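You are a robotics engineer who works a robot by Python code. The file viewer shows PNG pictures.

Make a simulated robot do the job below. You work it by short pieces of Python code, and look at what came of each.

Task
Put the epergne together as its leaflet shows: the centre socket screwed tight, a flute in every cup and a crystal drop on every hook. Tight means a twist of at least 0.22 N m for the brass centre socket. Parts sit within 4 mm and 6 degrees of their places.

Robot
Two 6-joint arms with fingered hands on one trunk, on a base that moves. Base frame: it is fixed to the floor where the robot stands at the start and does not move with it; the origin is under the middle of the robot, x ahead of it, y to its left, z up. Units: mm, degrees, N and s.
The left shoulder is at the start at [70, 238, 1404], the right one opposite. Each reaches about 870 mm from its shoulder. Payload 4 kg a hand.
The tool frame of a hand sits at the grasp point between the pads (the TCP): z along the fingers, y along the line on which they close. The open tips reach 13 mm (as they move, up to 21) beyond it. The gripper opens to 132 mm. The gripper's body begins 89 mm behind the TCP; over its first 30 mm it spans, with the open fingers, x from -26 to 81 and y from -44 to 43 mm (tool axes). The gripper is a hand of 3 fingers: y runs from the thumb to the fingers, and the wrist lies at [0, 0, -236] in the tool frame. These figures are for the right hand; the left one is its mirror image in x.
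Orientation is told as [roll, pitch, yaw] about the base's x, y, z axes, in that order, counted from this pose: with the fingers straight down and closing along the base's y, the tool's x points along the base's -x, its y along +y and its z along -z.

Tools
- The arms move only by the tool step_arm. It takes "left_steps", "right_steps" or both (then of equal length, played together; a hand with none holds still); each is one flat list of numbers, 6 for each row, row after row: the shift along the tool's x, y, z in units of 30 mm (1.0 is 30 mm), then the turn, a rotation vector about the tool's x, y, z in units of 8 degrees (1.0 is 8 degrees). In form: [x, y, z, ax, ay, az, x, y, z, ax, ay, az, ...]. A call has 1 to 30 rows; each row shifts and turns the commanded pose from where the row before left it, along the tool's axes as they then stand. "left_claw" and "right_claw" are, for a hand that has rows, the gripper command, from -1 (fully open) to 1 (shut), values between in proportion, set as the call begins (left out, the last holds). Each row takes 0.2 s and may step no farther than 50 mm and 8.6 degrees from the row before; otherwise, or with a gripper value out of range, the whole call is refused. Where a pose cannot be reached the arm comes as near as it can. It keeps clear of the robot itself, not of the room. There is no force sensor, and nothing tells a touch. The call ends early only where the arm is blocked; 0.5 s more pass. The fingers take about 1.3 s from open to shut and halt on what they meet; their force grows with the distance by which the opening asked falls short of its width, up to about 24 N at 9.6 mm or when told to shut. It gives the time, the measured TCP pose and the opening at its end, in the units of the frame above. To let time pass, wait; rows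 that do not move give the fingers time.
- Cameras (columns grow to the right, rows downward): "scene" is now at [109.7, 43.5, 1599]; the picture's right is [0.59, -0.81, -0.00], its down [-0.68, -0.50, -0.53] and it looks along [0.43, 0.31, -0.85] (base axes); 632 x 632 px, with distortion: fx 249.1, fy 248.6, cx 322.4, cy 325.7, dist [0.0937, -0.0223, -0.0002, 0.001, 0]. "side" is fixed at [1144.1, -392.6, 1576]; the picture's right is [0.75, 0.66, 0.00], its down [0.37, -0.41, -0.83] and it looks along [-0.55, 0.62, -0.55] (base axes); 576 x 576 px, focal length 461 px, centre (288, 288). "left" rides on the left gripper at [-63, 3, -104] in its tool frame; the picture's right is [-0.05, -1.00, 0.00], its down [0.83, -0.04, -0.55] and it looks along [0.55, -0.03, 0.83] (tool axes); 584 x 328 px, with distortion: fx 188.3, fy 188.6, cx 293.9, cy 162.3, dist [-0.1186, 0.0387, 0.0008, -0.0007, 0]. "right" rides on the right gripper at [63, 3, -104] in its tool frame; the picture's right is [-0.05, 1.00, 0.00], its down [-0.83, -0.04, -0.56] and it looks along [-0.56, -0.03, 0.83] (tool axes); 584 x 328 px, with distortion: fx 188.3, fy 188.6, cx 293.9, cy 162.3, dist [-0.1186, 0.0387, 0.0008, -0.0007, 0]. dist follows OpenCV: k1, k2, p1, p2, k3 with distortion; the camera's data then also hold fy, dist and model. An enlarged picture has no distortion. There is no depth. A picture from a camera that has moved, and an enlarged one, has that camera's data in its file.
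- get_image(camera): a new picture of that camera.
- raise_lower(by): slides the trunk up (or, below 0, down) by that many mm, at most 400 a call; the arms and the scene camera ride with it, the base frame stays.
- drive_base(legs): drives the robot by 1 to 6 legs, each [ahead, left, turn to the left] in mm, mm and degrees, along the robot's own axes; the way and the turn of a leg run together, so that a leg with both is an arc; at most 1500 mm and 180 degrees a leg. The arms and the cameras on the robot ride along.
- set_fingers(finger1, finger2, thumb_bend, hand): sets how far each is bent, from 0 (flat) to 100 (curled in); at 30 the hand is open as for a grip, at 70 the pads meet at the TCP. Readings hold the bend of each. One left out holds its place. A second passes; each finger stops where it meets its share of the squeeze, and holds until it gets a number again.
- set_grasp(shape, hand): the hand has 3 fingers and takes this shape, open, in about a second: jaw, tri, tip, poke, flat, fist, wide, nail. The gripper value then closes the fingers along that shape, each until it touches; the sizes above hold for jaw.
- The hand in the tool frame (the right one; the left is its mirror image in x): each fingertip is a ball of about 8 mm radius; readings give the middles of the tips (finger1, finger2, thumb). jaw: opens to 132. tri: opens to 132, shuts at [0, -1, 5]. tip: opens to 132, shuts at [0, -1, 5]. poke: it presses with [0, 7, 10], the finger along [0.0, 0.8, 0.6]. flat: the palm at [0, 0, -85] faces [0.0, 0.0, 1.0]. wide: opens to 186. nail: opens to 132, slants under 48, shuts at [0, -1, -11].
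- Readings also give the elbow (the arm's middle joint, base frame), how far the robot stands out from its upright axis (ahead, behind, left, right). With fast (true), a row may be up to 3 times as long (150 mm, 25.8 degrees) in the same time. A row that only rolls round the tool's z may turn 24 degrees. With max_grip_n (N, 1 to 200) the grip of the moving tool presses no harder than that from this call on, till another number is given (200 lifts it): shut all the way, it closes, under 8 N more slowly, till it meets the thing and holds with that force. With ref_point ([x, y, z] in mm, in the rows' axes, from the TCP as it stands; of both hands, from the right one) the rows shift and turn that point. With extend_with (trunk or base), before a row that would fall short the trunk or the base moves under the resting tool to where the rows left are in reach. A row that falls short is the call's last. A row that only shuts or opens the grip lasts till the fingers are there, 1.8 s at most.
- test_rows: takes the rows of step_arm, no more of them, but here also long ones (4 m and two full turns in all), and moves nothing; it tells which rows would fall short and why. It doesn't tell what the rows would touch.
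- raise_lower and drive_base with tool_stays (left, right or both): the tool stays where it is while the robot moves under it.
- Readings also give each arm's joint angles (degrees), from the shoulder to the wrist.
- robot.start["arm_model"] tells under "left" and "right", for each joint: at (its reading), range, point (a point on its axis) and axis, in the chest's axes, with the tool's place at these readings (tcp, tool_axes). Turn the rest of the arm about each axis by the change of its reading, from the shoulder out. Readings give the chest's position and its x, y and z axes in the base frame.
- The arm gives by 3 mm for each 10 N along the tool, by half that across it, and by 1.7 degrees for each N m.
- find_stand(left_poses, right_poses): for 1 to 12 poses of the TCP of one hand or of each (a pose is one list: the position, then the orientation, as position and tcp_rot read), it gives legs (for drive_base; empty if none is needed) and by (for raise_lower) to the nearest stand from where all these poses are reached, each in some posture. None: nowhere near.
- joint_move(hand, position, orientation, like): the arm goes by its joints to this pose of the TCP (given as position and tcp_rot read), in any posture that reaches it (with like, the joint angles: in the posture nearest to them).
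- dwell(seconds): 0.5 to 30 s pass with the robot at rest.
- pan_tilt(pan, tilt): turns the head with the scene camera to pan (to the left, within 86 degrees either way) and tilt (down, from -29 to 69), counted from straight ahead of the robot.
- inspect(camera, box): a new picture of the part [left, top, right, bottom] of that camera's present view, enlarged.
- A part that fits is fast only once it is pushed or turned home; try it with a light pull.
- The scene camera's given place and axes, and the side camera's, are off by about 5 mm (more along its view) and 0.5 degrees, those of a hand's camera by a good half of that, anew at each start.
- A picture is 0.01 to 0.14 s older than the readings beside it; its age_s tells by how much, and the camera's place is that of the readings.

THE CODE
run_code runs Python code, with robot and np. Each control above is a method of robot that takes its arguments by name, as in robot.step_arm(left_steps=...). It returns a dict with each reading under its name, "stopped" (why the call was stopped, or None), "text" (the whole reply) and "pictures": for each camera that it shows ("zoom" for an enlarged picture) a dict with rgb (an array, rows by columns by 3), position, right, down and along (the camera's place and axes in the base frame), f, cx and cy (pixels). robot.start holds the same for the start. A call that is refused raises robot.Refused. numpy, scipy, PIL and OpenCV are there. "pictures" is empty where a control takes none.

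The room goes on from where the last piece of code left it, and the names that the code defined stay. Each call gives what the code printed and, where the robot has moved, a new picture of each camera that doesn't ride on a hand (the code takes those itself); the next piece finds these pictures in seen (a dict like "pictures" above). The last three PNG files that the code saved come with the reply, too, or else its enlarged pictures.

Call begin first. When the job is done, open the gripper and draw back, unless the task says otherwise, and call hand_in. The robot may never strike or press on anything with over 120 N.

Request:
begin()

```text
The code runs in /workdir/runs/start0.
clock: 0.0
left_position: [350.1, 415.8, 1021.9]
left_tcp_rot: [0.0, 0.1, 0.0]
left_width: 131.8
left_shape: jaw
left_bend: [30.0, 30.0, 30.0]
left_fingertips: [[-11.8, 74.2, 4.5], [12.0, 74.0, 5.2], [0.3, -75.0, 4.1]]
left_joint angles: [-22.6, 81.7, 0.0, 122.0, 70.8, -75.2, 122.8]
left_elbow: [82.4, 553.5, 1351.1]
right_position: [433.9, -236.1, 902.3]
right_tcp_rot: [-0.1, 0.0, 0.0]
right_width: 132.1
right_shape: jaw
right_bend: [30.0, 30.0, 30.0]
right_fingertips: [[11.7, 73.6, 5.0], [-11.7, 74.2, 5.2], [-0.2, -75.3, 3.6]]
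right_joint angles: [3.3, 0.0, 0.0, 101.7, 0.0, -105.0, -90.0]
right_elbow: [116.8, -237.1, 1086.0]
trunk travel left (down, up): [-850.0, 90.0]
robot x, y, heading: [-2.6, -1.6, -0.1]
stands out: [470.0, 235.0, 628.0, 322.0]
chest position: [2.5, 2.2, 1404.9]
chest axes: [[1.0, 0.0, -0.0017], [0.0, 1.0, -0.001], [0.0017, 0.001, 1.0]]
head pan, tilt: [36.2, 58.0]
at 0 s; pictures: scene, side
```

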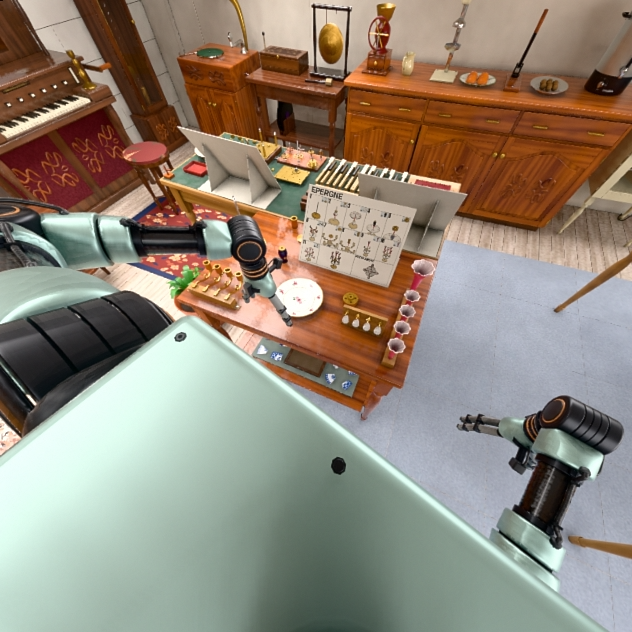

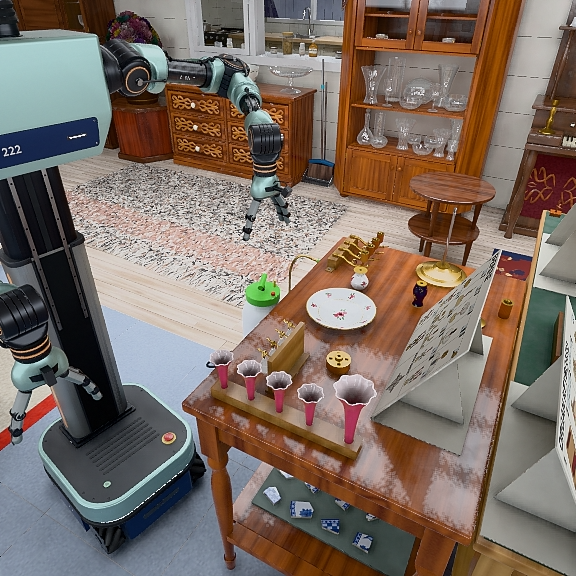

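```python
print(robot.start.keys())
print(robot.start['arm_model'])
r=robot.inspect(camera='scene',box=[295,175,425,295])
from PIL import Image
Image.fromarray(r['pictures']['zoom']['rgb']).save('a.png')
print({k:v for k,v in r['pictures']['zoom'].items() if k!='rgb'}, r['pictures']['zoom']['rgb'].shape)
r=robot.inspect(camera='scene',box=[170,200,330,360])
Image.fromarray(r['pictures']['zoom']['rgb']).save('b.png')
r=robot.inspect(camera='side',box=[280,210,530,460])
Image.fromarray(r['pictures']['zoom']['rgb']).save('c.png')
print(r['text'])
```

```text
dict_keys(['stopped', 'text', 'clock', 'left_position', 'left_tcp_rot', 'left_width', 'left_shape', 'left_bend', 'left_fingertips', 'left_joint angles', 'left_elbow', 'right_position', 'right_tcp_rot', 'right_width', 'right_shape', 'right_bend', 'right_fingertips', 'right_joint angles', 'right_elbow', 'trunk travel left (down, up)', 'robot x, y, heading', 'stands out', 'chest position', 'chest axes', 'head pan, tilt', 'pictures', 'arm_model'])
{'left': {'at': [-22.63, 81.67, 0.0, 121.99, 70.83, -75.17, 122.82], 'range': [[-66.0, 170.0], [-23.0, 147.0], [0.0, 0.0], [2.0, 144.0], [-164.0, 164.0], [-115.0, 115.0], [-172.0, 172.0]], 'point': [[67.7, 166.4, 0.7], [67.7, 236.2, 0.8], [62.3, 331.4, -12.0], [77.5, 553.4, -53.3], [172.8, 525.7, -88.4], [347.2, 413.3, -143.1], [347.3, 413.4, -198.1]], 'axis': [[0.0, -1.0, -0.001], [0.9236, 0.0004, -0.3833], [0.0, 0.0, 0.0], [-0.3793, -0.144, -0.914], [-0.8128, 0.5239, 0.2547], [-0.5421, -0.8403, -0.0018], [-0.0021, -0.0009, 1.0]], 'slides': [False, False, False, False, False, False, False], 'tcp': [347.6, 413.5, -379.4], 'tool_axes': [[-1.0, 0.0001, -0.0021], [0.0001, 1.0, 0.0009], [0.0021, 0.0009, -1.0]]}, 'right': {'at': [3.33, 0.01, 0.0, 101.73, 0.0, -105.03, -90.0], 'range':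 [[-66.0, 170.0], [-23.0, 147.0], [0.0, 0.0], [2.0, 144.0], [-164.0, 164.0], [-115.0, 115.0], [-172.0, 172.0]], 'point': [[67.7, -169.3, 0.4], [67.7, -239.1, 0.3], [73.4, -239.0, -95.7], [116.7, -238.8, -317.9], [222.0, -238.8, -320.4], [429.0, -238.9, -264.3], [429.2, -238.8, -319.3]], 'axis': [[0.0, -1.0, -0.001], [-0.9982, 0.0001, -0.0598], [0.0, 0.0, 0.0], [0.0, -1.0, -0.0009], [0.9652, -0.0002, 0.2615], [0.0, -1.0, -0.0009], [0.0023, 0.0009, -1.0]], 'slides': [False, False, False, False, False, False, False], 'tcp': [429.6, -238.6, -500.6], 'tool_axes': [[-1.0, 0.0001, -0.0023], [0.0001, 1.0, 0.0009], [0.0023, 0.0009, -1.0]]}}
{'position': array([ 109.7,   43.5, 1599. ]), 'right': array([ 5.912e-01, -8.065e-01, -2.000e-04]), 'down': array([-0.6847, -0.5018, -0.5286]), 'along': array([ 0.4262,  0.3126, -0.8489]), 'f': 1227.9, 'cx': 134.8, 'cy': 751.7, 'age_s': 0.084} (632, 632, 3)
2.30 times; it has an f, cx and cy of its own
at 0 s; pictures: a.png, b.png, c.png
```

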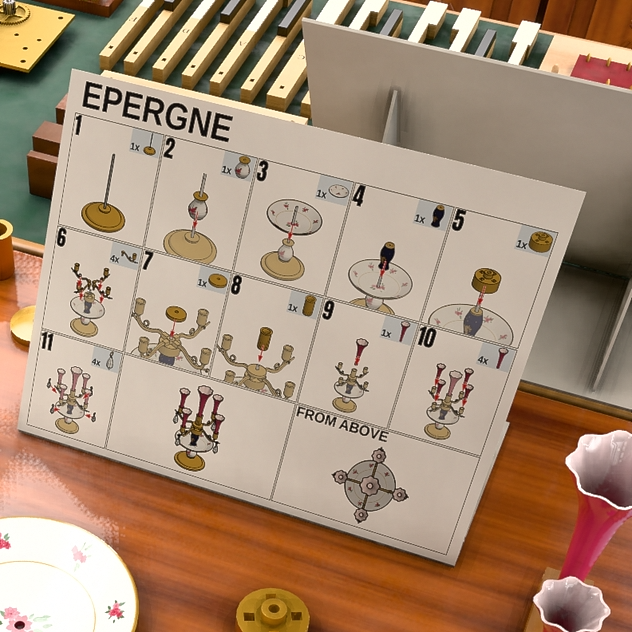

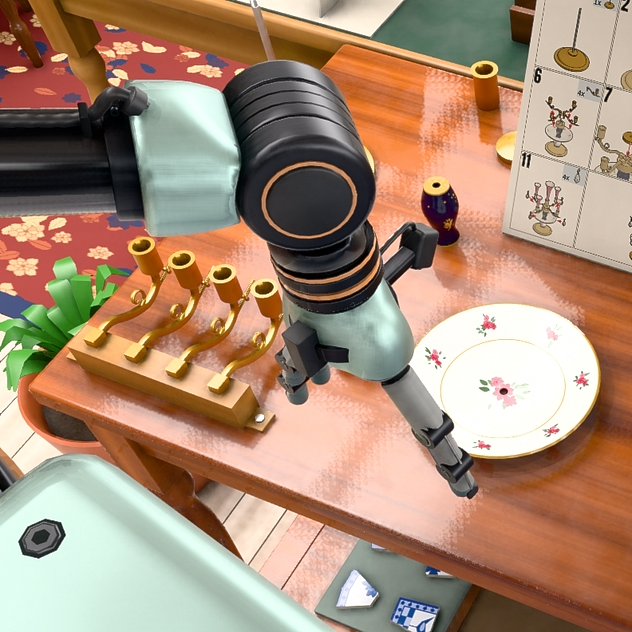

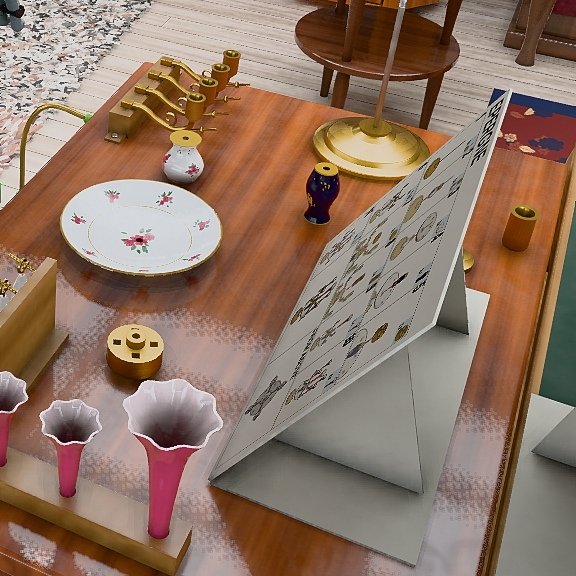

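```python
def zoom(cam,box,name=None):
    r=robot.inspect(camera=cam,box=[float(b) for b in box])
    p=r['pictures']['zoom']
    if name: Image.fromarray(p['rgb']).save(name)
    return p
zoom('scene',[298,190,368,260],'a.png')
zoom('scene',[350,200,420,270],'b.png')
zoom('scene',[298,230,398,290],'c.png')
```

```text
at 0 s; pictures: a.png, b.png, c.png
```

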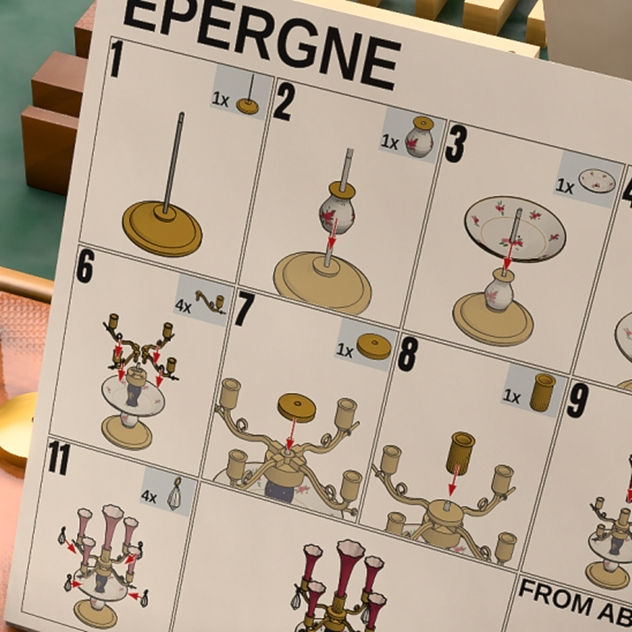

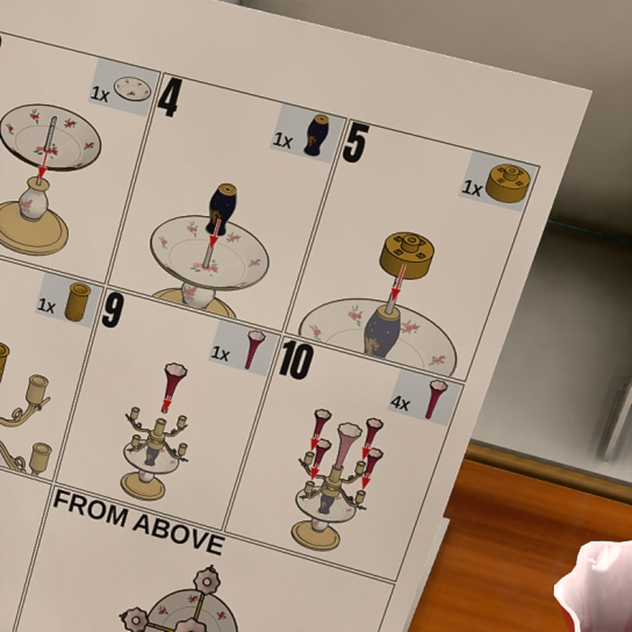

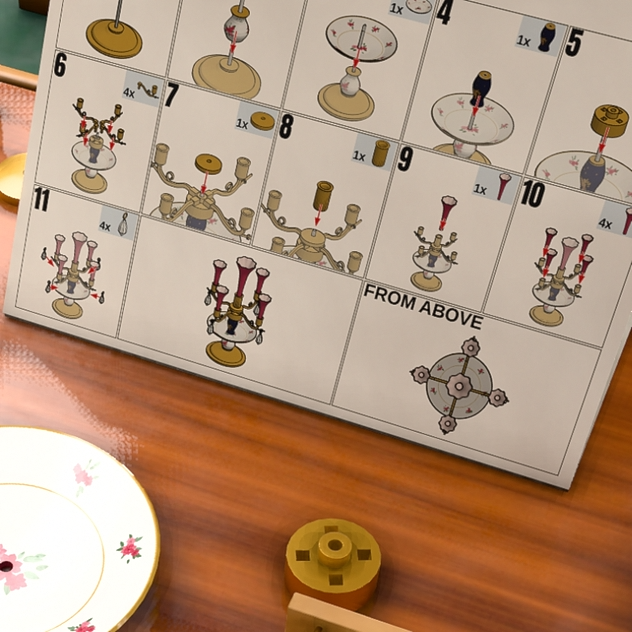

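```python
lib = r'''
import numpy as np, cv2, time
from PIL import Image, ImageDraw
from scipy.spatial.transform import Rotation as Rot
np.set_printoptions(precision=2, suppress=True, linewidth=150)
R0=np.diag([-1.,1,-1])
def rpy2R(a): return Rot.from_euler('xyz',a,degrees=True).as_matrix()@R0
def R2rpy(R): return Rot.from_matrix(R@R0).as_euler('xyz',degrees=True)
def A(*x): return np.array(x if len(x)>1 else x[0],float)
def unit(v):
    v=np.array(v,float); return v/np.linalg.norm(v)
def camK(p):
    K=np.array([[p['f'],0,p['cx']],[0,p.get('fy',p['f']),p['cy']],[0,0,1.]])
    d=np.array(p.get('dist',[0,0,0,0,0]),float)
    return K,d
def camR(p): return np.array([p['right'],p['down'],p['along']],float).T
def ray(p,uv):
    K,d=camK(p)
    x=cv2.undistortPointsIter(np.array([[uv]],float),K,d,None,None,(cv2.TERM_CRITERIA_COUNT|cv2.TERM_CRITERIA_EPS,100,1e-9))[0,0]
    return np.array(p['position'],float),unit(camR(p)@np.array([x[0],x[1],1.]))
def proj(p,X):
    K,d=camK(p)
    X=np.atleast_2d(np.array(X,float))
    Xc=(X-np.array(p['position']))@camR(p)
    uv=cv2.projectPoints(Xc.reshape(-1,1,3),np.zeros(3),np.zeros(3),K,d)[0][:,0]
    return uv if len(uv)>1 else uv[0]
def onz(p,uv,z):
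    o,d=ray(p,uv); return o+d*(z-o[2])/d[2]
def tri(*obs):
    M=np.zeros((3,3));b=np.zeros(3);rs=[]
    for p,uv in obs:
        o,d=ray(p,uv);P=np.eye(3)-np.outer(d,d);M+=P;b+=P@o;rs.append((o,P))
    X=np.linalg.solve(M,b)
    return X,np.array([np.linalg.norm(P@(X-o)) for o,P in rs])
'''
open('lib.py','w').write(lib); exec(lib)
S=robot.start['pictures']['scene']; D=robot.start['pictures']['side']
print({k:v for k,v in S.items() if k!='rgb'})
print({k:v for k,v in D.items() if k!='rgb'})
for n,a,b in [('plate',(299,298),(341,314)),('hub',(350.7,296),(338,358)),('blue top',(282.5,247.5),(421.5,283.5)),('socket top',(293.5,218),(507,302)),('bigflute',(423,268),(355,389))]:
    print(n,tri((S,a),(D,b)))
zoom('side',[170,290,410,470],'a.png')
zoom('scene',[330,250,440,380],'b.png')
r=robot.get_image(camera='left'); Image.fromarray(r['pictures']['left']['rgb']).resize((1168,656),Image.LANCZOS).save('c.png')
print({k:v for k,v in r['pictures']['left'].items() if k!='rgb'})
```

```text
{'position': array([ 109.7,   43.5, 1599. ]), 'right': array([ 0.59, -0.81, -0.  ]), 'down': array([-0.68, -0.5 , -0.53]), 'along': array([ 0.43,  0.31, -0.85]), 'f': 249.1, 'cx': 322.4, 'cy': 325.7, 'fy': 248.6, 'dist': array([ 0.09, -0.02, -0.  ,  0.  ,  0.  ]), 'model': 'radial', 'age_s': 0.084}
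{'position': array([1144.1, -392.6, 1576. ]), 'right': array([0.75, 0.66, 0.  ]), 'down': array([ 0.37, -0.41, -0.83]), 'along': array([-0.55,  0.62, -0.55]), 'f': 461.4, 'cx': 288.0, 'cy': 288.0, 'age_s': 0.076}
plate (array([562.47, 491.81, 794.24]), array([3.71, 3.71]))
hub (array([678.96, 319.04, 816.09]), array([4.53, 4.53]))
blue top (array([697.02, 685.24, 860.  ]), array([1.96, 1.96]))
socket top (array([904.25, 798.29, 833.91]), array([2.75, 2.75]))
bigflute (array([835.25, 139.55, 951.75]), array([0.66, 0.66]))
{'position': array([ 414.5,  420.2, 1127.1]), 'right': array([ 0.05, -1.  ,  0.  ]), 'down': array([-0.83, -0.04,  0.56]), 'along': array([-0.56, -0.03, -0.83]), 'f': 188.3, 'cx': 293.9, 'cy': 162.3, 'fy': 188.6, 'dist': array([-0.12,  0.04,  0.  , -0.  ,  0.  ]), 'model': 'radial', 'age_s': 0.075}
at 0 s; pictures: a.png, b.png, c.png
```

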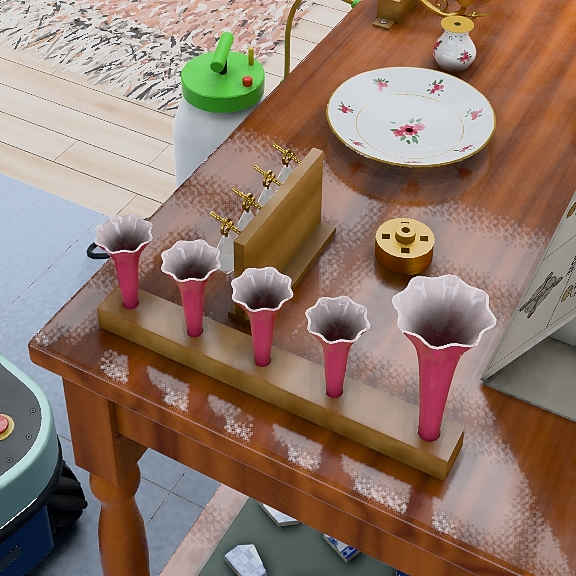

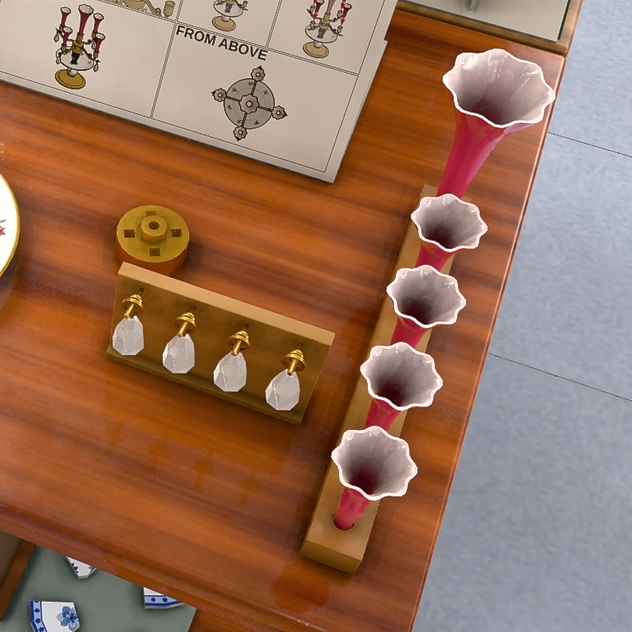

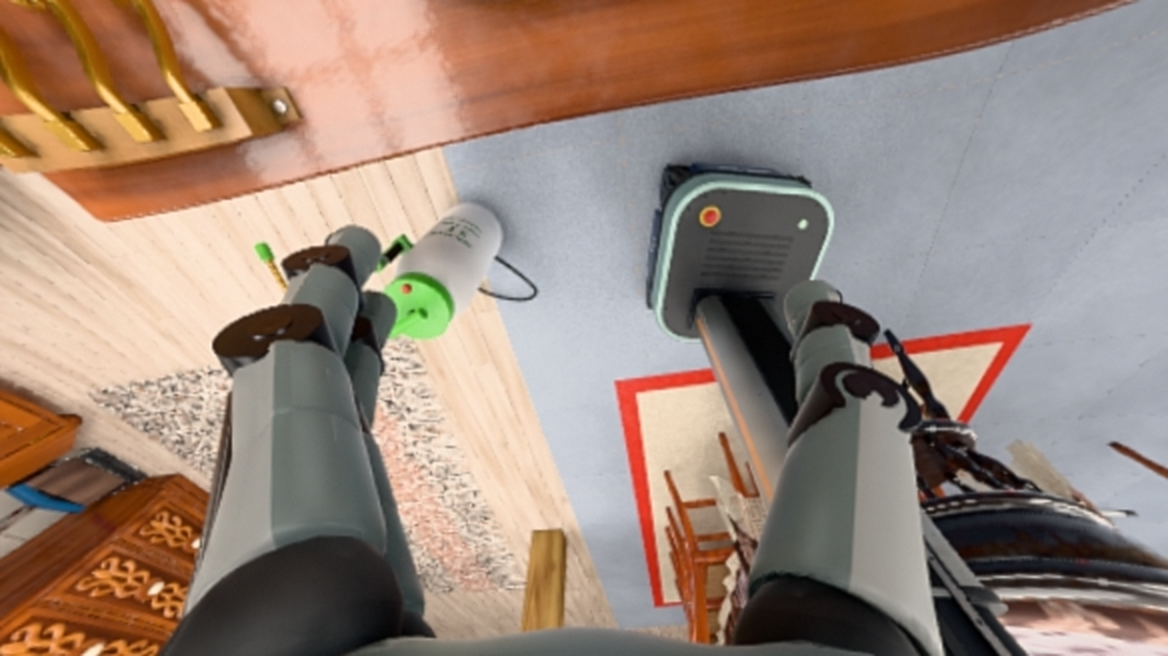

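```python
for n,a,b in [('corner FR',(404,387),(182.5,404)),('corner FL',(177,299),(345,237))]:
    print(n,tri((S,a),(D,b)))
z=785
for n,b in [('FR',(182.5,404)),('FL',(345,237)),('BR',(470,543)),('BL',(527,281)),('foot',(440,274)),('white',(359,287)),('leaf R',(371,419)),('cap',(481,323))]:
    print(n,onz(D,b,z))
print('sprayer top',tri((r['pictures']['left'],(209,152)),(D,(263,290))))
print('sprayer bottom',onz(r['pictures']['left'],(237,118),0))
print('rod top',tri((S,(232.5,196)),(D,(456,206))))
print(proj(r['pictures']['left'],[[235,235,250],[235,-235,250],[0,0,0]]))
zoom('side',[400,190,500,300],'a.png')
zoom('side',[310,220,400,310],'b.png')
zoom('side',[220,240,340,360],'c.png')
```

```text
corner FR (array([486.81, -12.99, 782.5 ]), array([1.64, 1.64]))
corner FL (array([278.39, 899.77, 777.56]), array([2.93, 2.93]))
FR [489.37 -12.6  785.  ]
FL [285.03 892.96 785.  ]
BR [1101.2   118.98  785.  ]
BL [ 893.48 1029.6   785.  ]
foot [668.13 885.53 785.  ]
white [515.11 647.37 785.  ]
leaf R [829.53 232.56 785.  ]
cap [871.62 721.62 785.  ]
sprayer top (array([ 31.53, 719.6 , 520.13]), array([9.67, 9.67]))
sprayer bottom [-21.29 755.28   0.  ]
rod top (array([ 671.49,  886.94, 1021.81]), array([0.65, 0.65]))
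[[332.26  89.11]
 [427.17  97.61]
 [355.93 120.61]]
at 0 s; pictures: a.png, b.png, c.png
```

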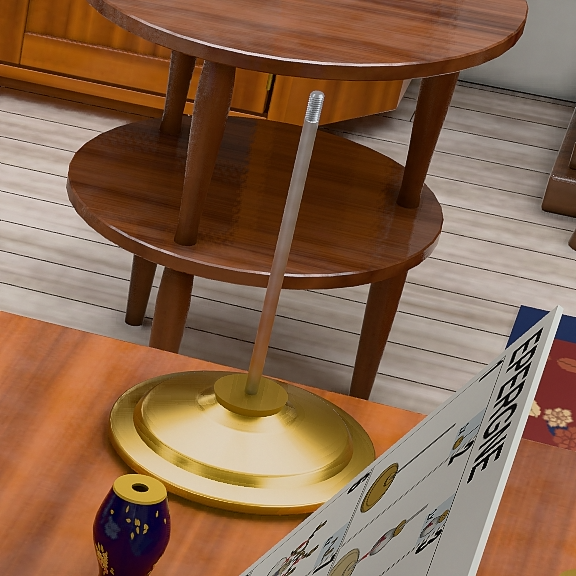

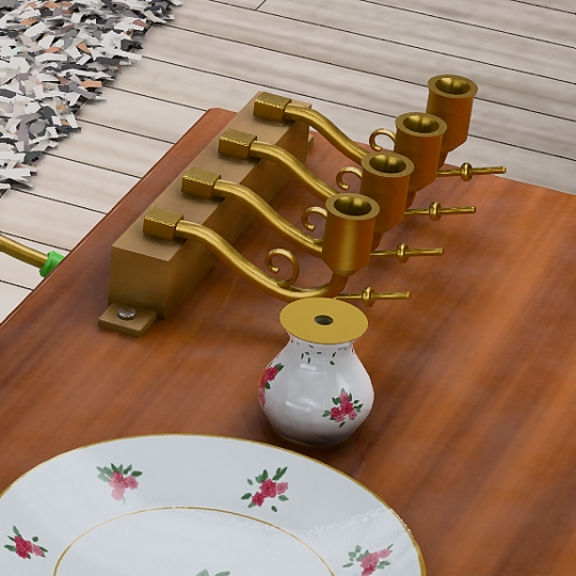

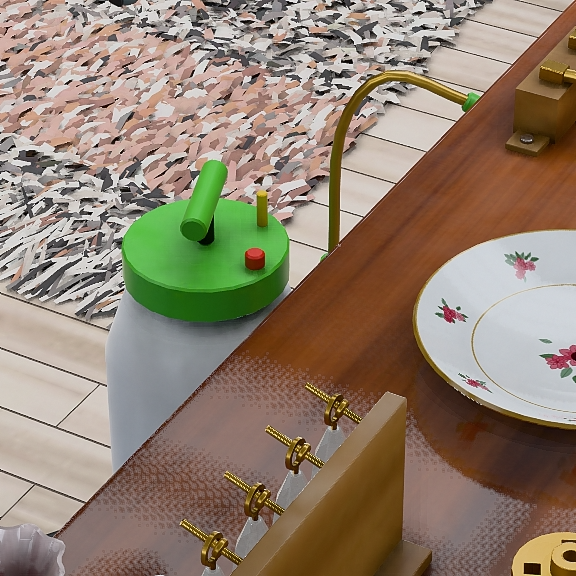

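```python
lib2 = r'''
st=dict(robot.start) if 'st' not in globals() else st
cmd={} if 'cmd' not in globals() else cmd
def upd(r):
    for k,v in r.items():
        if k not in('pictures',): st[k]=v
    return r
def pose(h): return np.array(st[h+'_position'],float), rpy2R(st[h+'_tcp_rot'])
def sync(h=None):
    for k in ([h] if h else ['left','right']): cmd[k]=pose(k)
def show(h=None):
    for k in ([h] if h else ['left','right']):
        p,R=pose(k); c=cmd[k]
        print(k,p,A(st[k+'_tcp_rot']),'w',st[k+'_width'],'err',p-c[0],np.degrees(Rot.from_matrix(R@c[1].T).as_rotvec()),'q',st[k+'_joint angles'])
def rows_of(start,poses):
    p,R=start; out=[]
    for q,Q in poses:
        d=R.T@(q-p)/30; w=np.degrees(Rot.from_matrix(R.T@Q).as_rotvec())/8
        out.append(list(d)+list(w)); p,R=q,Q
    return np.array(out)
def interp(a,b,v=25,w=6,ease=True,n=None):
    (p,R),(q,Q)=a,b
    rv=Rot.from_matrix(Q@R.T).as_rotvec(); L=np.linalg.norm(q-p); an=np.degrees(np.linalg.norm(rv))
    if n is None:
        n=max(1,int(np.ceil(max(L/v,an/w)-1e-6)))
        if ease and n>=2: n+=1
    ws=np.ones(n)
    if ease and n>=3: ws[0]=ws[-1]=.5
    s=np.cumsum(ws)/ws.sum()
    return [(p+(q-p)*t,Rot.from_rotvec(rv*t).as_matrix()@R) for t in s]
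def play(paths,claws={},**kw):
    n=max(len(v) for v in paths.values())
    paths={h:list(v)+[v[-1]]*(n-len(v)) for h,v in paths.items()}
    for i in range(0,n,30):
        a=dict(kw)
        for h,v in paths.items():
            a[h+'_steps']=[float(x) for x in rows_of(cmd[h],v[i:i+30]).ravel()]
            if claws.get(h) is not None: a[h+'_claw']=float(claws[h])
        r=upd(robot.step_arm(**a))
        if r['stopped']:
            print('STOPPED',r['stopped']); print(r['text']); 
            for h in paths: sync(h)
            raise RuntimeError('stopped')
        for h,v in paths.items(): cmd[h]=v[i:i+30][-1]
    return r
def path(h,wps,v=25,w=6,start=None):
    c=start or cmd[h]; out=[]
    for q,Q in wps:
        t=(np.array(c[0] if q is None else q,float),c[1] if Q is None else Q)
        out+=interp(c,t,v,w); c=t
    return out
def go(h,p=None,R=None,v=25,w=6,claw=None,**kw):
    return play({h:path(h,[(p,R)],v,w)},{h:claw},**kw)
def rel(h,d,v=25,**kw): return go(h,cmd[h][0]+np.array(d,float),None,v,**kw)
def relt(h,d,v=25,**kw): return go(h,cmd[h][0]+cmd[h][1]@np.array(d,float),None,v,**kw)
def test(h,wps):
    c=pose(h); ps=[]
    for q,Q in wps:
        c=(np.array(c[0] if q is None else q,float),c[1] if Q is None else Q); ps.append(c)
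    r=robot.test_rows(**{h+'_steps':[float(x) for x in rows_of(pose(h),ps).ravel()]})
    return r['text']
def grip(h,c,n=1,**kw): return play({h:[cmd[h]]*n},{h:c},**kw)
def w2c(w): return 1-2*w/132.
def head(pan,tilt): return upd(robot.pan_tilt(pan=float(pan),tilt=float(tilt)))
def pic(cam,name=None,s=1):
    p=robot.get_image(camera=cam)['pictures'][cam]
    if name:
        im=Image.fromarray(p['rgb']); im.resize((int(im.width*s),int(im.height*s)),Image.LANCZOS).save(name)
    return p
def zoom(cam,box,name=None):
    p=robot.inspect(camera=cam,box=[int(round(b)) for b in box])['pictures']['zoom']
    if name: Image.fromarray(p['rgb']).save(name)
    return p
def zat(cam,X,half,name=None,p=None):
    p=p or pic(cam); u,v=proj(p,X); H,W=p['rgb'].shape[:2]
    hw=half; hh=half*H/W
    u=min(max(u,hw),W-hw); v=min(max(v,hh),H-hh)
    return zoom(cam,[u-hw,v-hh,u+hw,v+hh],name)
def Rax(ax,deg): return Rot.from_rotvec(unit(ax)*np.radians(deg)).as_matrix()
def Rz(d): return Rax([0,0,1],d)
'''
open('lib2.py','w').write(lib2); exec(lib2)
sync()
t=time.time()
print(test('right',[(A(350,-300,1100),None)]))
r=go('right',A(350,-300,1100)); print(r['text']); show()
print(time.time()-t)
head(75,45); P1=pic('scene','a.png',1.5)
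```

```text
right hand would fall short: row 1 (row 1: joint 5 at its end (1 is at the shoulder); short by 162.0 mm and 0.0 degrees; another posture of the arm reaches the last pose; with extend_with the robot looks for a place from which the rows are in reach)
right fingertips at the last pose, as now bent (base frame): [[336.0, -228.0, 1095.0], [360.0, -228.0, 1095.0], [348.0, -377.0, 1096.0]]
clock: 1.8
left_position: [350.1, 415.3, 1021.5]
left_tcp_rot: [0.0, 0.1, 0.0]
left_width: 131.8
left_shape: jaw
left_bend: [30.0, 30.0, 30.0]
left_fingertips: [[-11.8, 74.2, 4.5], [12.0, 74.0, 5.2], [0.3, -75.0, 4.1]]
left_joint angles: [-22.2, 80.7, 0.0, 121.9, 70.5, -76.0, 122.5]
left_elbow: [78.4, 553.7, 1343.7]
right_position: [407.8, -256.5, 957.6]
right_tcp_rot: [0.1, -0.2, 0.1]
right_width: 132.1
right_shape: jaw
right_bend: [30.0, 30.0, 30.0]
right_fingertips: [[11.7, 73.6, 5.0], [-11.7, 74.2, 5.2], [-0.2, -75.3, 3.6]]
right_joint angles: [1.5, 5.2, 0.0, 114.1, 5.9, -115.2, -87.6]
right_elbow: [107.2, -264.5, 1086.8]
right hand out of reach, approached as far as the arm can: row 4 (row 4: joint 5 at its end (1 is at the shoulder); short by 24.0 mm and 0.0 degrees)
right joints allow a turn about the tool's z of: [260.0, -80.0]
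trunk travel left (down, up): [-850.0, 90.0]
robot x, y, heading: [-2.6, -1.6, -0.1]
stands out: [448.0, 235.0, 628.0, 342.0]
chest position: [2.5, 2.1, 1404.9]
chest axes: [[1.0, 0.0, -0.0016], [0.0, 1.0, -0.0009], [0.0016, 0.0009, 1.0]]
head pan, tilt: [36.2, 58.0]
left [ 350.1  415.3 1021.5] [0.  0.1 0. ] w 131.8 err [ 0.  -0.5 -0.4] [0. 0. 0.] q [-22.2, 80.7, 0.0, 121.9, 70.5, -76.0, 122.5]
right [ 407.8 -256.5  957.6] [ 0.1 -0.2  0.1] w 132.1 err [  57.8   43.5 -142.4] [ 0.2 -0.2  0.1] q [1.5, 5.2, 0.0, 114.1, 5.9, -115.2, -87.6]
1.977442741394043
at 3 s; pictures: scene, side, a.png
```

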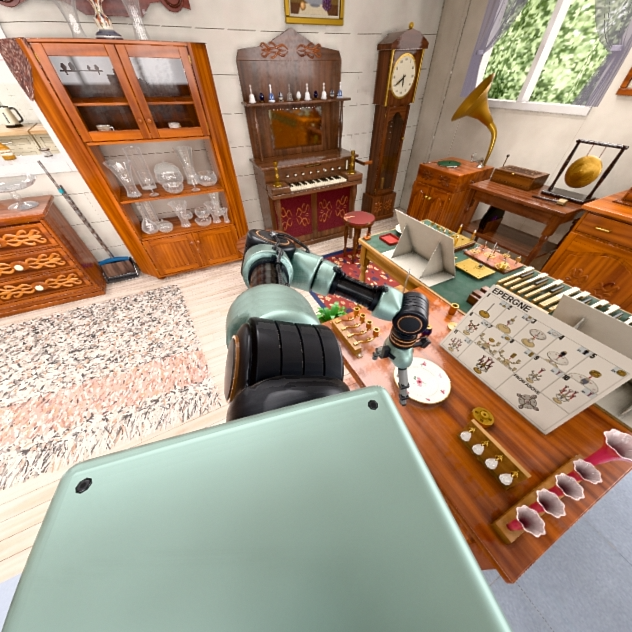

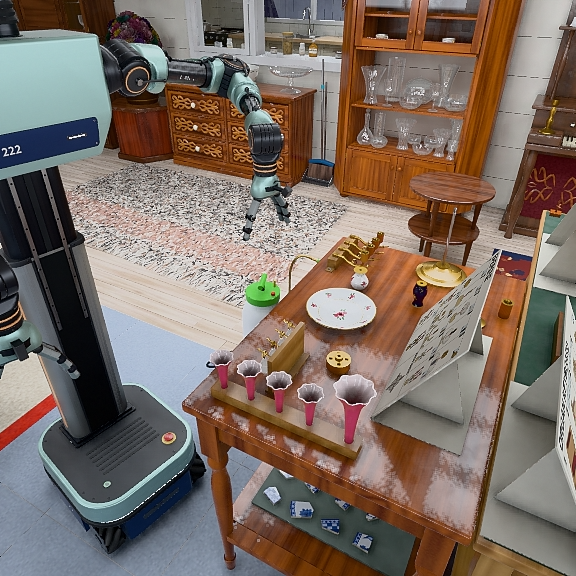

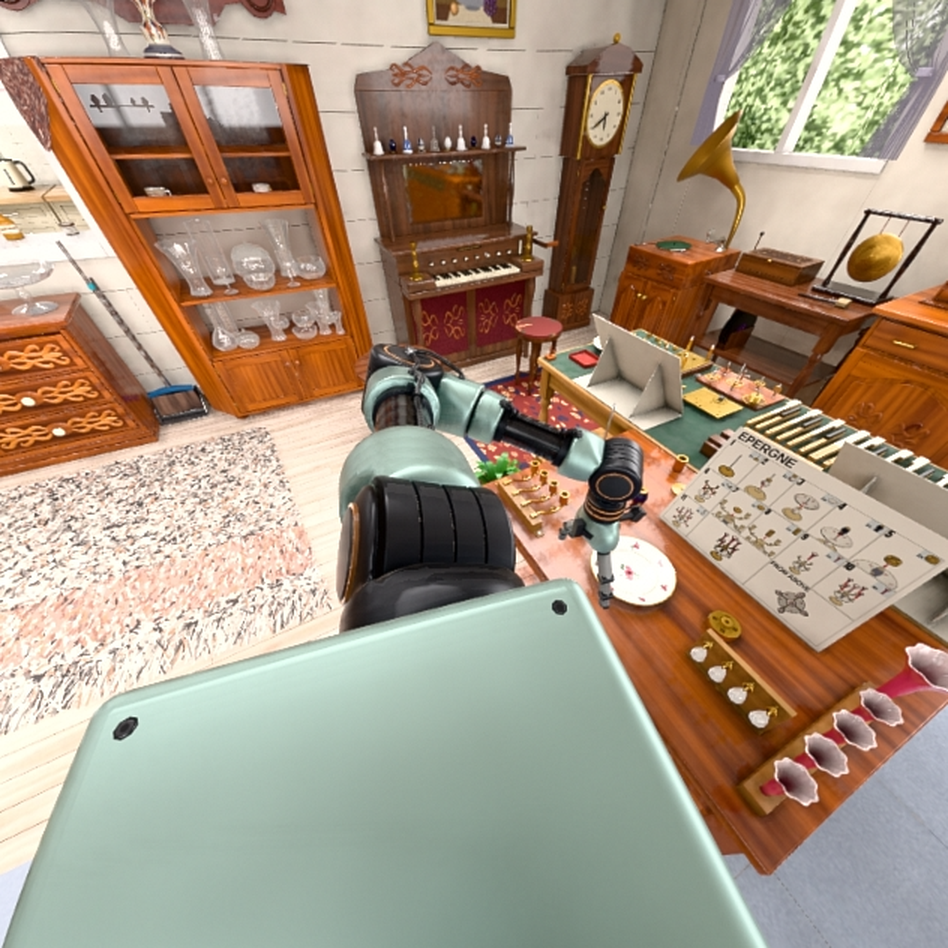

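```python
lib3 = r'''
AM=robot.start['arm_model']
JI=[0,1,3,4,5,6]
def _rot(a,t):
    x,y,z=a;c=np.cos(t);s=np.sin(t);C=1-c
    return np.array([[c+x*x*C,x*y*C-z*s,x*z*C+y*s],[y*x*C+z*s,c+y*y*C,y*z*C-x*s],[z*x*C-y*s,z*y*C+x*s,c+z*z*C]])
_M={h:dict(at=A(AM[h]['at']),rng=A(AM[h]['range']),pt=A(AM[h]['point']),ax=np.array([unit(a) if np.linalg.norm(a)>0 else a for a in AM[h]['axis']]),tcp=A(AM[h]['tcp']),R=A(AM[h]['tool_axes']).T) for h in AM}
def chest(): return A(st['chest position']),A(st['chest axes']).T
def fk(h,q,ch=None,full=False):
    m=_M[h]; c,C=ch or chest(); R=C.copy(); t=c.copy(); pts=[];axs=[]
    for i in JI:
        pts.append(R@m['pt'][i]+t); axs.append(R@m['ax'][i])
        Q=_rot(m['ax'][i],np.radians(q[i]-m['at'][i]))
        t=t+R@(m['pt'][i]-Q@m['pt'][i]); R=R@Q
    p=R@m['tcp']+t; Rt=R@m['R']
    return (p,Rt,np.array(pts),np.array(axs)) if full else (p,Rt)
def _log(R):
    v=np.array([R[2,1]-R[1,2],R[0,2]-R[2,0],R[1,0]-R[0,1]])/2; s=np.linalg.norm(v); c=(np.trace(R)-1)/2
    return v*(np.arctan2(s,c)/s) if s>1e-9 else v
def ik(h,p,R,q0,ch=None,it=40):
    m=_M[h]; q=np.array(q0,float)
    for k in range(it):
        a,Ra,pts,axs=fk(h,q,ch,True)
        e=np.r_[p-a,200*_log(R@Ra.T)]
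        if np.linalg.norm(e)<.2: break
        J=np.vstack([np.cross(axs,a-pts).T,200*axs.T])
        dq=np.degrees(np.linalg.solve(J.T@J+25*np.eye(6),J.T@e)); mx=np.abs(dq).max()
        if mx>25: dq*=25/mx
        q[JI]+=dq; q=np.clip(q,m['rng'][:,0],m['rng'][:,1])
    return q,np.linalg.norm(e)
def margin(h,q):
    r=_M[h]['rng']; return np.minimum(q-r[:,0],r[:,1]-q)[JI].min()
def iks(h,p,R,ch=None):
    out=[]
    for s in [(0,20,90),(0,80,100),(60,40,60),(90,100,80)]:
      for w in [(0,-60,0),(90,-60,100),(-90,-60,-100),(0,60,0),(90,60,-100),(-90,60,100),(90,-60,-100),(-90,-60,100),(90,60,100),(-90,60,-100)]:
        q,e=ik(h,np.array(p,float),R,[s[0],s[1],0,s[2],*w],ch)
        if e<1 and not any(np.abs(q-o).max()<3 for o in out): out.append(q)
    return sorted(out,key=lambda q:-margin(h,q))
def track(h,ps,q0=None,ch=None):
    q=A(st[h+'_joint angles']) if q0 is None else q0; worst=0; mm=999; jump=0
    for p,R in ps:
        q2,e=ik(h,p,R,q,ch); jump=max(jump,np.abs(q2-q).max()); q=q2; worst=max(worst,e); mm=min(mm,margin(h,q))
    return q,round(worst,1),round(mm,1),round(jump,1)
def hR(yaw,tilt,roll=0):
    """fingers point along azimuth yaw, tilted up from straight down by tilt; closing line level at roll 0"""
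    return Rz(yaw)@Rax([0,1,0],-tilt)@R0@Rz(roll)
def play(paths,claws={},check=True,**kw):
    n=max(len(v) for v in paths.values())
    paths={h:list(v)+[v[-1]]*(n-len(v)) for h,v in paths.items()}
    if check:
        for h,v in paths.items():
            t=track(h,v)
            if t[1]>3: raise RuntimeError(f'{h} path not reachable by my model {t}')
    for i in range(0,n,30):
        a=dict(kw)
        for h,v in paths.items():
            a[h+'_steps']=[float(x) for x in rows_of(cmd[h],v[i:i+30]).ravel()]
            if claws.get(h) is not None: a[h+'_claw']=float(claws[h])
        r=upd(robot.step_arm(**a))
        if r['stopped'] or 'out of reach' in r['text']:
            print('STOPPED',r['stopped']); print(r['text']); 
            for h in paths: sync(h)
            raise RuntimeError('stopped')
        for h,v in paths.items(): cmd[h]=v[i:i+30][-1]
    return r
def jmove(h,p,R,like=None):
    a=dict(hand=h,position=[float(x) for x in p],orientation=[float(x) for x in R2rpy(R)])
    if like is not None: a['like']=[float(x) for x in like]
    r=upd(robot.joint_move(**a)); 
    if r['stopped']: print(r['text']); sync(h)
    else: cmd[h]=(np.array(p,float),R)
    return r
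def trunk(by,**kw):
    r=upd(robot.raise_lower(by=float(by),**kw)); sync()
    if r['stopped']: print(r['text'])
    return r
def drive(legs,**kw):
    r=upd(robot.drive_base(legs=[[float(x) for x in l] for l in legs],**kw)); sync()
    print(r['stopped'],st['robot x, y, heading']); return r
'''
open('lib3.py','w').write(lib3); exec(lib3)
sync()
for h in ['left','right']:
    print(fk(h,st[h+'_joint angles'])[0],pose(h)[0])
t=time.time()
for q in iks('right',A(350,-400,1100),hR(0,0)): print(q)
print(time.time()-t)
print(hR(0,90))
print(track('right',path('right',[(A(400,-300,1200),hR(0,60))])))
PL=pic('left')
for uv in [(250,129),(268,146),(241,145),(131,124)]:
    print([onz(PL,uv,z) for z in (0,200,400)])
```

```text
[ 349.28  415.47 1024.66] [ 350.1  416.  1022.1]
[ 407.46 -255.76  959.59] [ 407.7 -256.4  957.4]
0.5669739246368408
[[-0.  0.  1.]
 [ 0.  1.  0.]
 [-1.  0. -0.]]
(array([-36.94,  93.57,   0.  , 144.  ,  -1.11, -67.98,   4.71]), np.float64(123.9), np.float64(0.0), np.float64(45.0))
[array([-95.22, 676.84,   0.  ]), array([ -4.76, 631.36, 200.  ]), array([ 85.69, 585.87, 400.  ])]
[array([-216.17,  562.2 ,    0.  ]), array([-104.25,  537.06,  200.  ]), array([  7.66, 511.91, 400.  ])]
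[array([-216.61,  747.78,    0.  ]), array([-104.61,  689.71,  200.  ]), array([  7.38, 631.64, 400.  ])]
[array([ -82.64, 1496.09,    0.  ]), array([   5.59, 1305.24,  200.  ]), array([  93.81, 1114.4 ,  400.  ])]
at 3 s; pictures: none, as the robot has not moved
```

```python
print('hose',tri((PL,(268,146)),(D,(207,364))))
ch0=(A(0,0,1490),np.eye(3))
def quick(h,p,R,ch,seeds=None):
    best=None
    for s in seeds or [[0,20,0,90,0,-80,0],[0,80,0,100,70,-75,100],[0,80,0,100,-70,-75,-100],[40,10,0,60,0,-60,90],[40,10,0,60,0,-60,-90],[0,20,0,90,0,60,0]]:
        q,e=ik(h,p,R,s,ch,25)
        if e<1:
            r=_M[h]['rng']; m=np.minimum(q-r[:,0],r[:,1]-q)[[0,1,3,5]].min()
            if best is None or m>best[0]: best=(m,q)
    return best
xs=[300,400,450,500,550,600,650]
for z in [820,950,1050,1120]:
    print('z',z,xs)
    for y in [600,500,400,300,200,100,0,-100]:
        row=[]
        for x in xs:
            b=quick('left',A(x,y,z),hR(0,0),ch0)
            row.append('  .' if b is None else '%3d'%b[0])
        print('%5d'%y,' '.join(row))
```

```text
hose (array([-169.68,  542.88,  105.35]), array([12.77, 12.77]))
z 820 [300, 400, 450, 500, 550, 600, 650]
  600  41   .   .   .   .   .   .
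  500  53  44  19   .   .   .   .
  400  47  42  40  22   .   .   .
  300  33  31  30  29   .   .   .
  200  17  18  18  19   .   .   .
  100   1   6   8   9   .   .   .
    0   .   .   .   .   .   .   .
 -100   .   .   .   .   .   .   .
z 950 [300, 400, 450, 500, 550, 600, 650]
  600  42  37  37   .   .   .   .
  500  38  32  30  31  29   .   .
  400  34  24  23  25  29  21   .
  300  21  17  18  21  25  29   .
  200  12  15  16  17  18  19   .
  100   .   .   1   4   7   9   .
    0   .   .   .   .   .   .   .
 -100   .   .   .   .   .   .   .
z 1050 [300, 400, 450, 500, 550, 600, 650]
  600   .  30  24  24  15   .   .
  500   .  26  18  16  19  28   .
  400  19  13   9   9  12  18  12
  300   7   1   1   4   8  14  25
  200   1   .   0   3   7  13  19
  100   .   .   .   0   4   7  10
    0   .   .   .   .   .   .   .
 -100   .   .   .   .   .   .   .
z 1120 [300, 400, 450, 500, 550, 600, 650]
  600   .  30  16  14  19   .   .
  500   .  26  11   7   9  15   .
  400   .   8   0   .   2   7  18
  300   0   .   .   .   .   3  12
  200   .   .   .   .   .   2  12
  100   .   .   .   .   0   6   9
    0   .   .   .   .   .   .   .
 -100   .   .   .   .   .   .   .
at 3 s; pictures: none, as the robot has not moved
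```

```python
TH=12.8
def T(u,v,z=0): return A(488,-13,0)+Rz(TH)@A(u,v,z)
def uv(X): return Rz(-TH)@(np.array(X,float)-A(488,-13,0))
r=trunk(80); print(st['chest position'],st['trunk travel left (down, up)'])
for h,p,R in [('right',A(480,-330,1130),hR(20,55,180)),('left',A(480,330,1130),hR(-20,55,0))]:
    print(h,st[h+'_joint angles'])
    for q in iks(h,p,R): print(q)
    print(track(h,path(h,[(p,R)])))
```

```text
[2.4, 1.7, 1484.1] [-930.0, 10.0]
right [1.4, 5.1, 0.0, 113.9, 5.8, -114.9, -87.6]
[-32.08  67.84   0.   123.48  27.86 -22.33 121.87]
[ -32.06   67.83    0.    123.51 -152.12   22.36  -58.15]
[ -55.67  112.18    0.    123.49  -45.86  -33.34 -133.46]
[-55.72 112.22   0.   123.5  134.1   33.4   46.59]
(array([-32.08,  67.84,   0.  , 123.48,  27.87, -22.33, 121.84]), np.float64(1.3), np.float64(0.0), np.float64(16.0))
left [-22.6, 81.5, 0.0, 121.9, 70.9, -75.3, 122.7]
[-31.99  67.67   0.   123.56  28.   -22.5  121.61]
[ -31.99   67.68    0.    123.53 -152.01   22.47  -58.38]
[-55.71 112.33   0.   123.55 134.17  33.48  46.62]
[ -55.74  112.3     0.    123.55  -45.82  -33.49 -133.42]
(array([-31.98,  67.66,   0.  , 123.56,  28.02, -22.51, 121.58]), np.float64(92.9), np.float64(10.8), np.float64(39.9))
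at 5 s; pictures: scene, side
```

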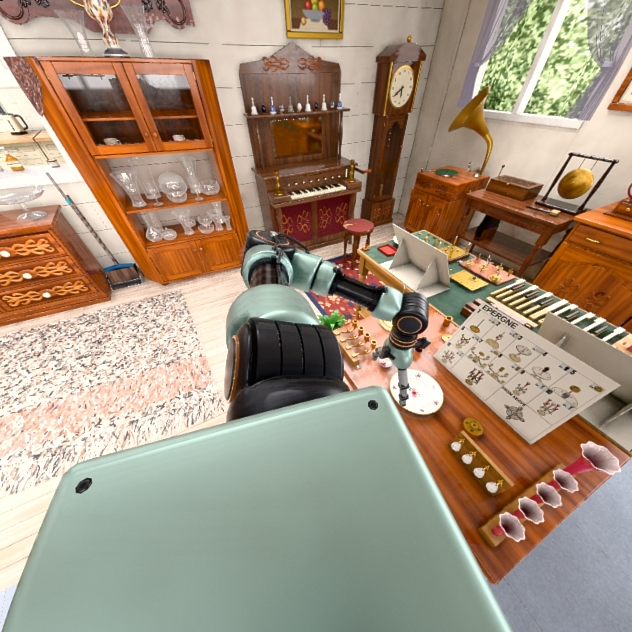

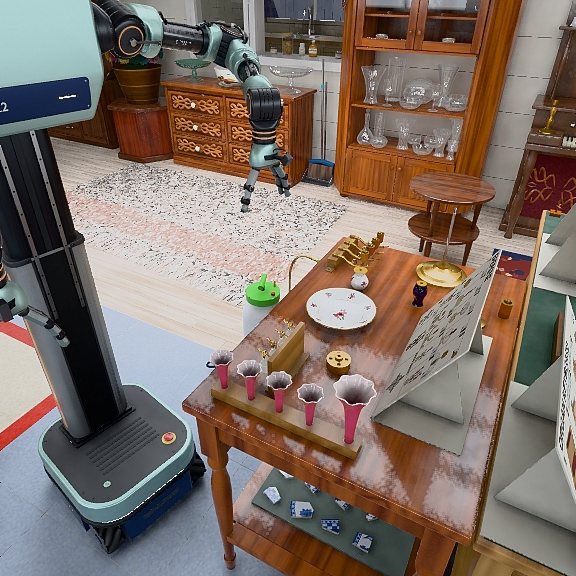

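```python
jmove('right',A(480,-330,1130),hR(20,55,180),like=[-32,68,0,123,28,-22,122])
jmove('left',A(480,330,1130),hR(-20,55,0),like=[-32,68,0,123,28,-22,122])
show()
tg=T(-300,400); x,y,hd=st['robot x, y, heading']
print(tg)
drive([[0,0,TH-hd]])
def drive_to(X,hd=None,**kw):
    x,y,h0=st['robot x, y, heading']
    d=Rz(-h0)@A(X[0]-x,X[1]-y,0)
    legs=[[d[0],d[1],0]]
    if hd is not None and abs(hd-h0)>.5: legs.append([0,0,hd-h0])
    return drive(legs,**kw)
drive_to(tg)
head(10,55); show()
```

```text
left [ 481.8  330.1 1129.2] [ -0.1 -55.1 -20. ] w 131.8 err [ 1.8  0.1 -0.8] [-0.09 -0.07 -0.08] q [-31.9, 67.5, 0.0, 123.4, 28.5, -22.4, 121.0]
right [ 479.9 -331.1 1129.3] [  -0.2   55.1 -159.9] w 132.1 err [-0.1 -1.1 -0.7] [ 0.14 -0.05  0.26] q [-32.6, 68.9, 0.0, 123.5, 26.8, -21.5, 123.8]
[106.84 310.6    0.  ]
None [-1.1, -1.2, 13.1]
None [107.7, 316.3, 13.0]
left [ 500.3  745.6 1129.7] [ -0.1 -54.9  -6.8] w 131.8 err [-1.2 -1.2  2.1] [ 0.11 -0.01  0.06] q [-31.9, 67.5, 0.0, 123.4, 28.5, -22.4, 121.0]
right [ 650.5  102.1 1130.2] [  -0.2   55.  -146.8] w 132.1 err [ 0.5 -0.9  0.7] [ 0.1  -0.05  0.08] q [-32.6, 68.9, 0.0, 123.5, 26.8, -21.5, 123.8]
at 18 s; pictures: scene, side
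```

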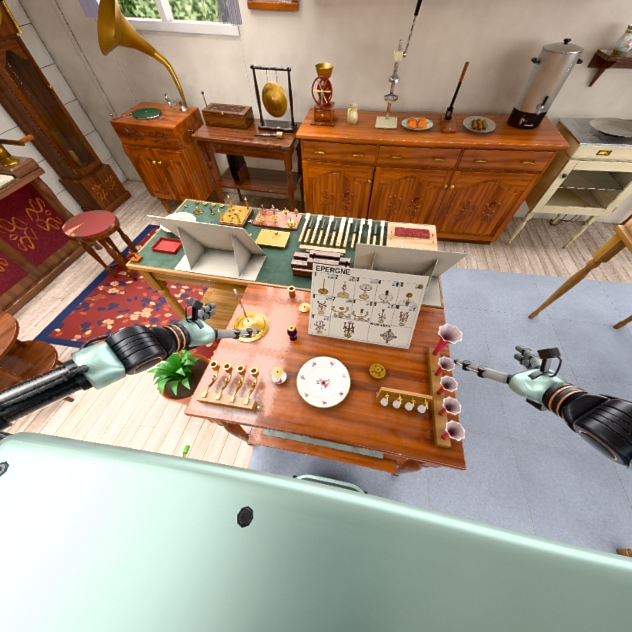

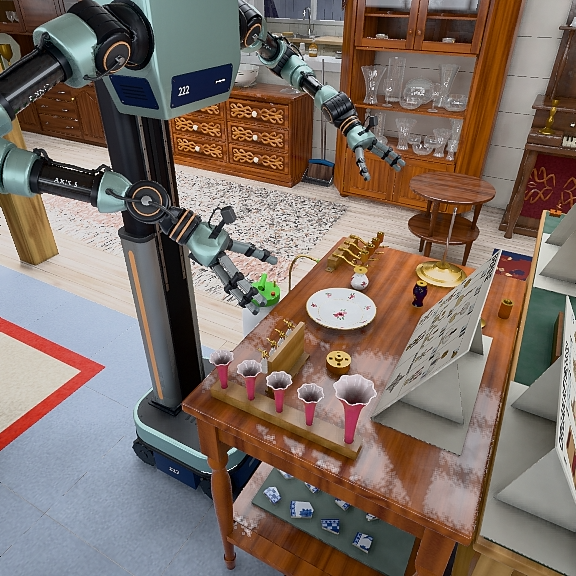

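```python
Z1=zoom('scene',[190,330,300,440],'a.png')
Z2=zoom('scene',[220,265,330,375],'b.png')
Z3=zoom('scene',[355,345,465,455],'c.png')
```

```text
at 18 s; pictures: a.png, b.png, c.png
```

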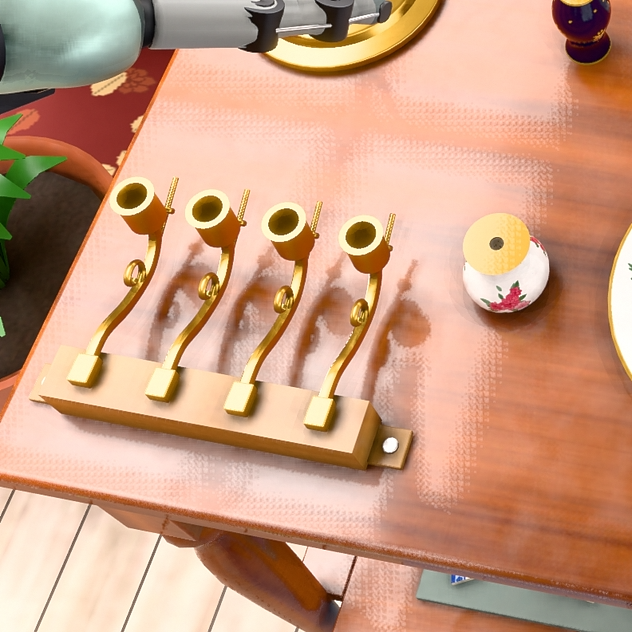

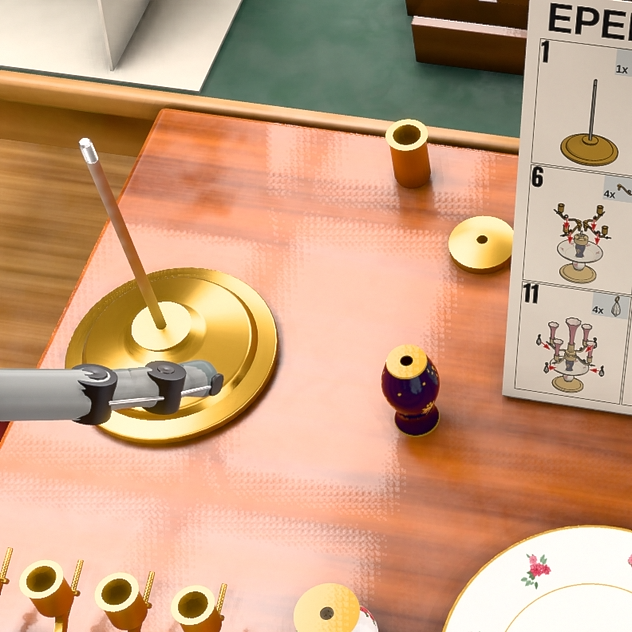

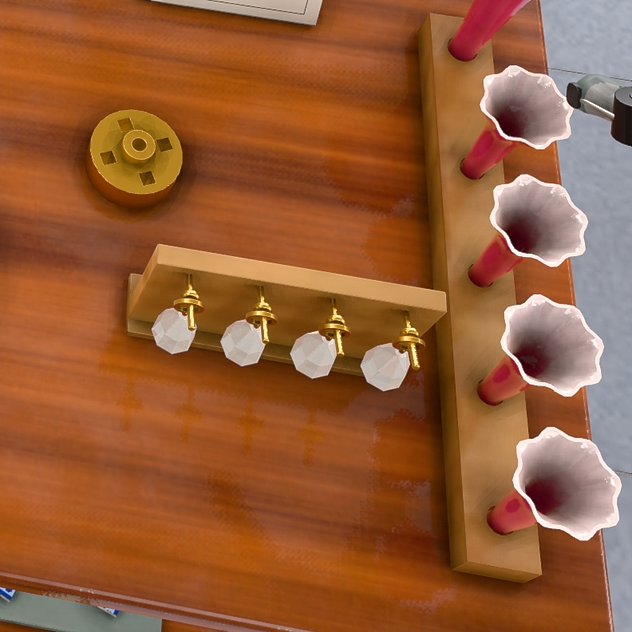

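```python
PL=pic('left','a.png',2); PR=pic('right','b.png',2)
zoom('scene',[305,295,375,345],'c.png');
```

```text
at 18 s; pictures: a.png, b.png, c.png
```

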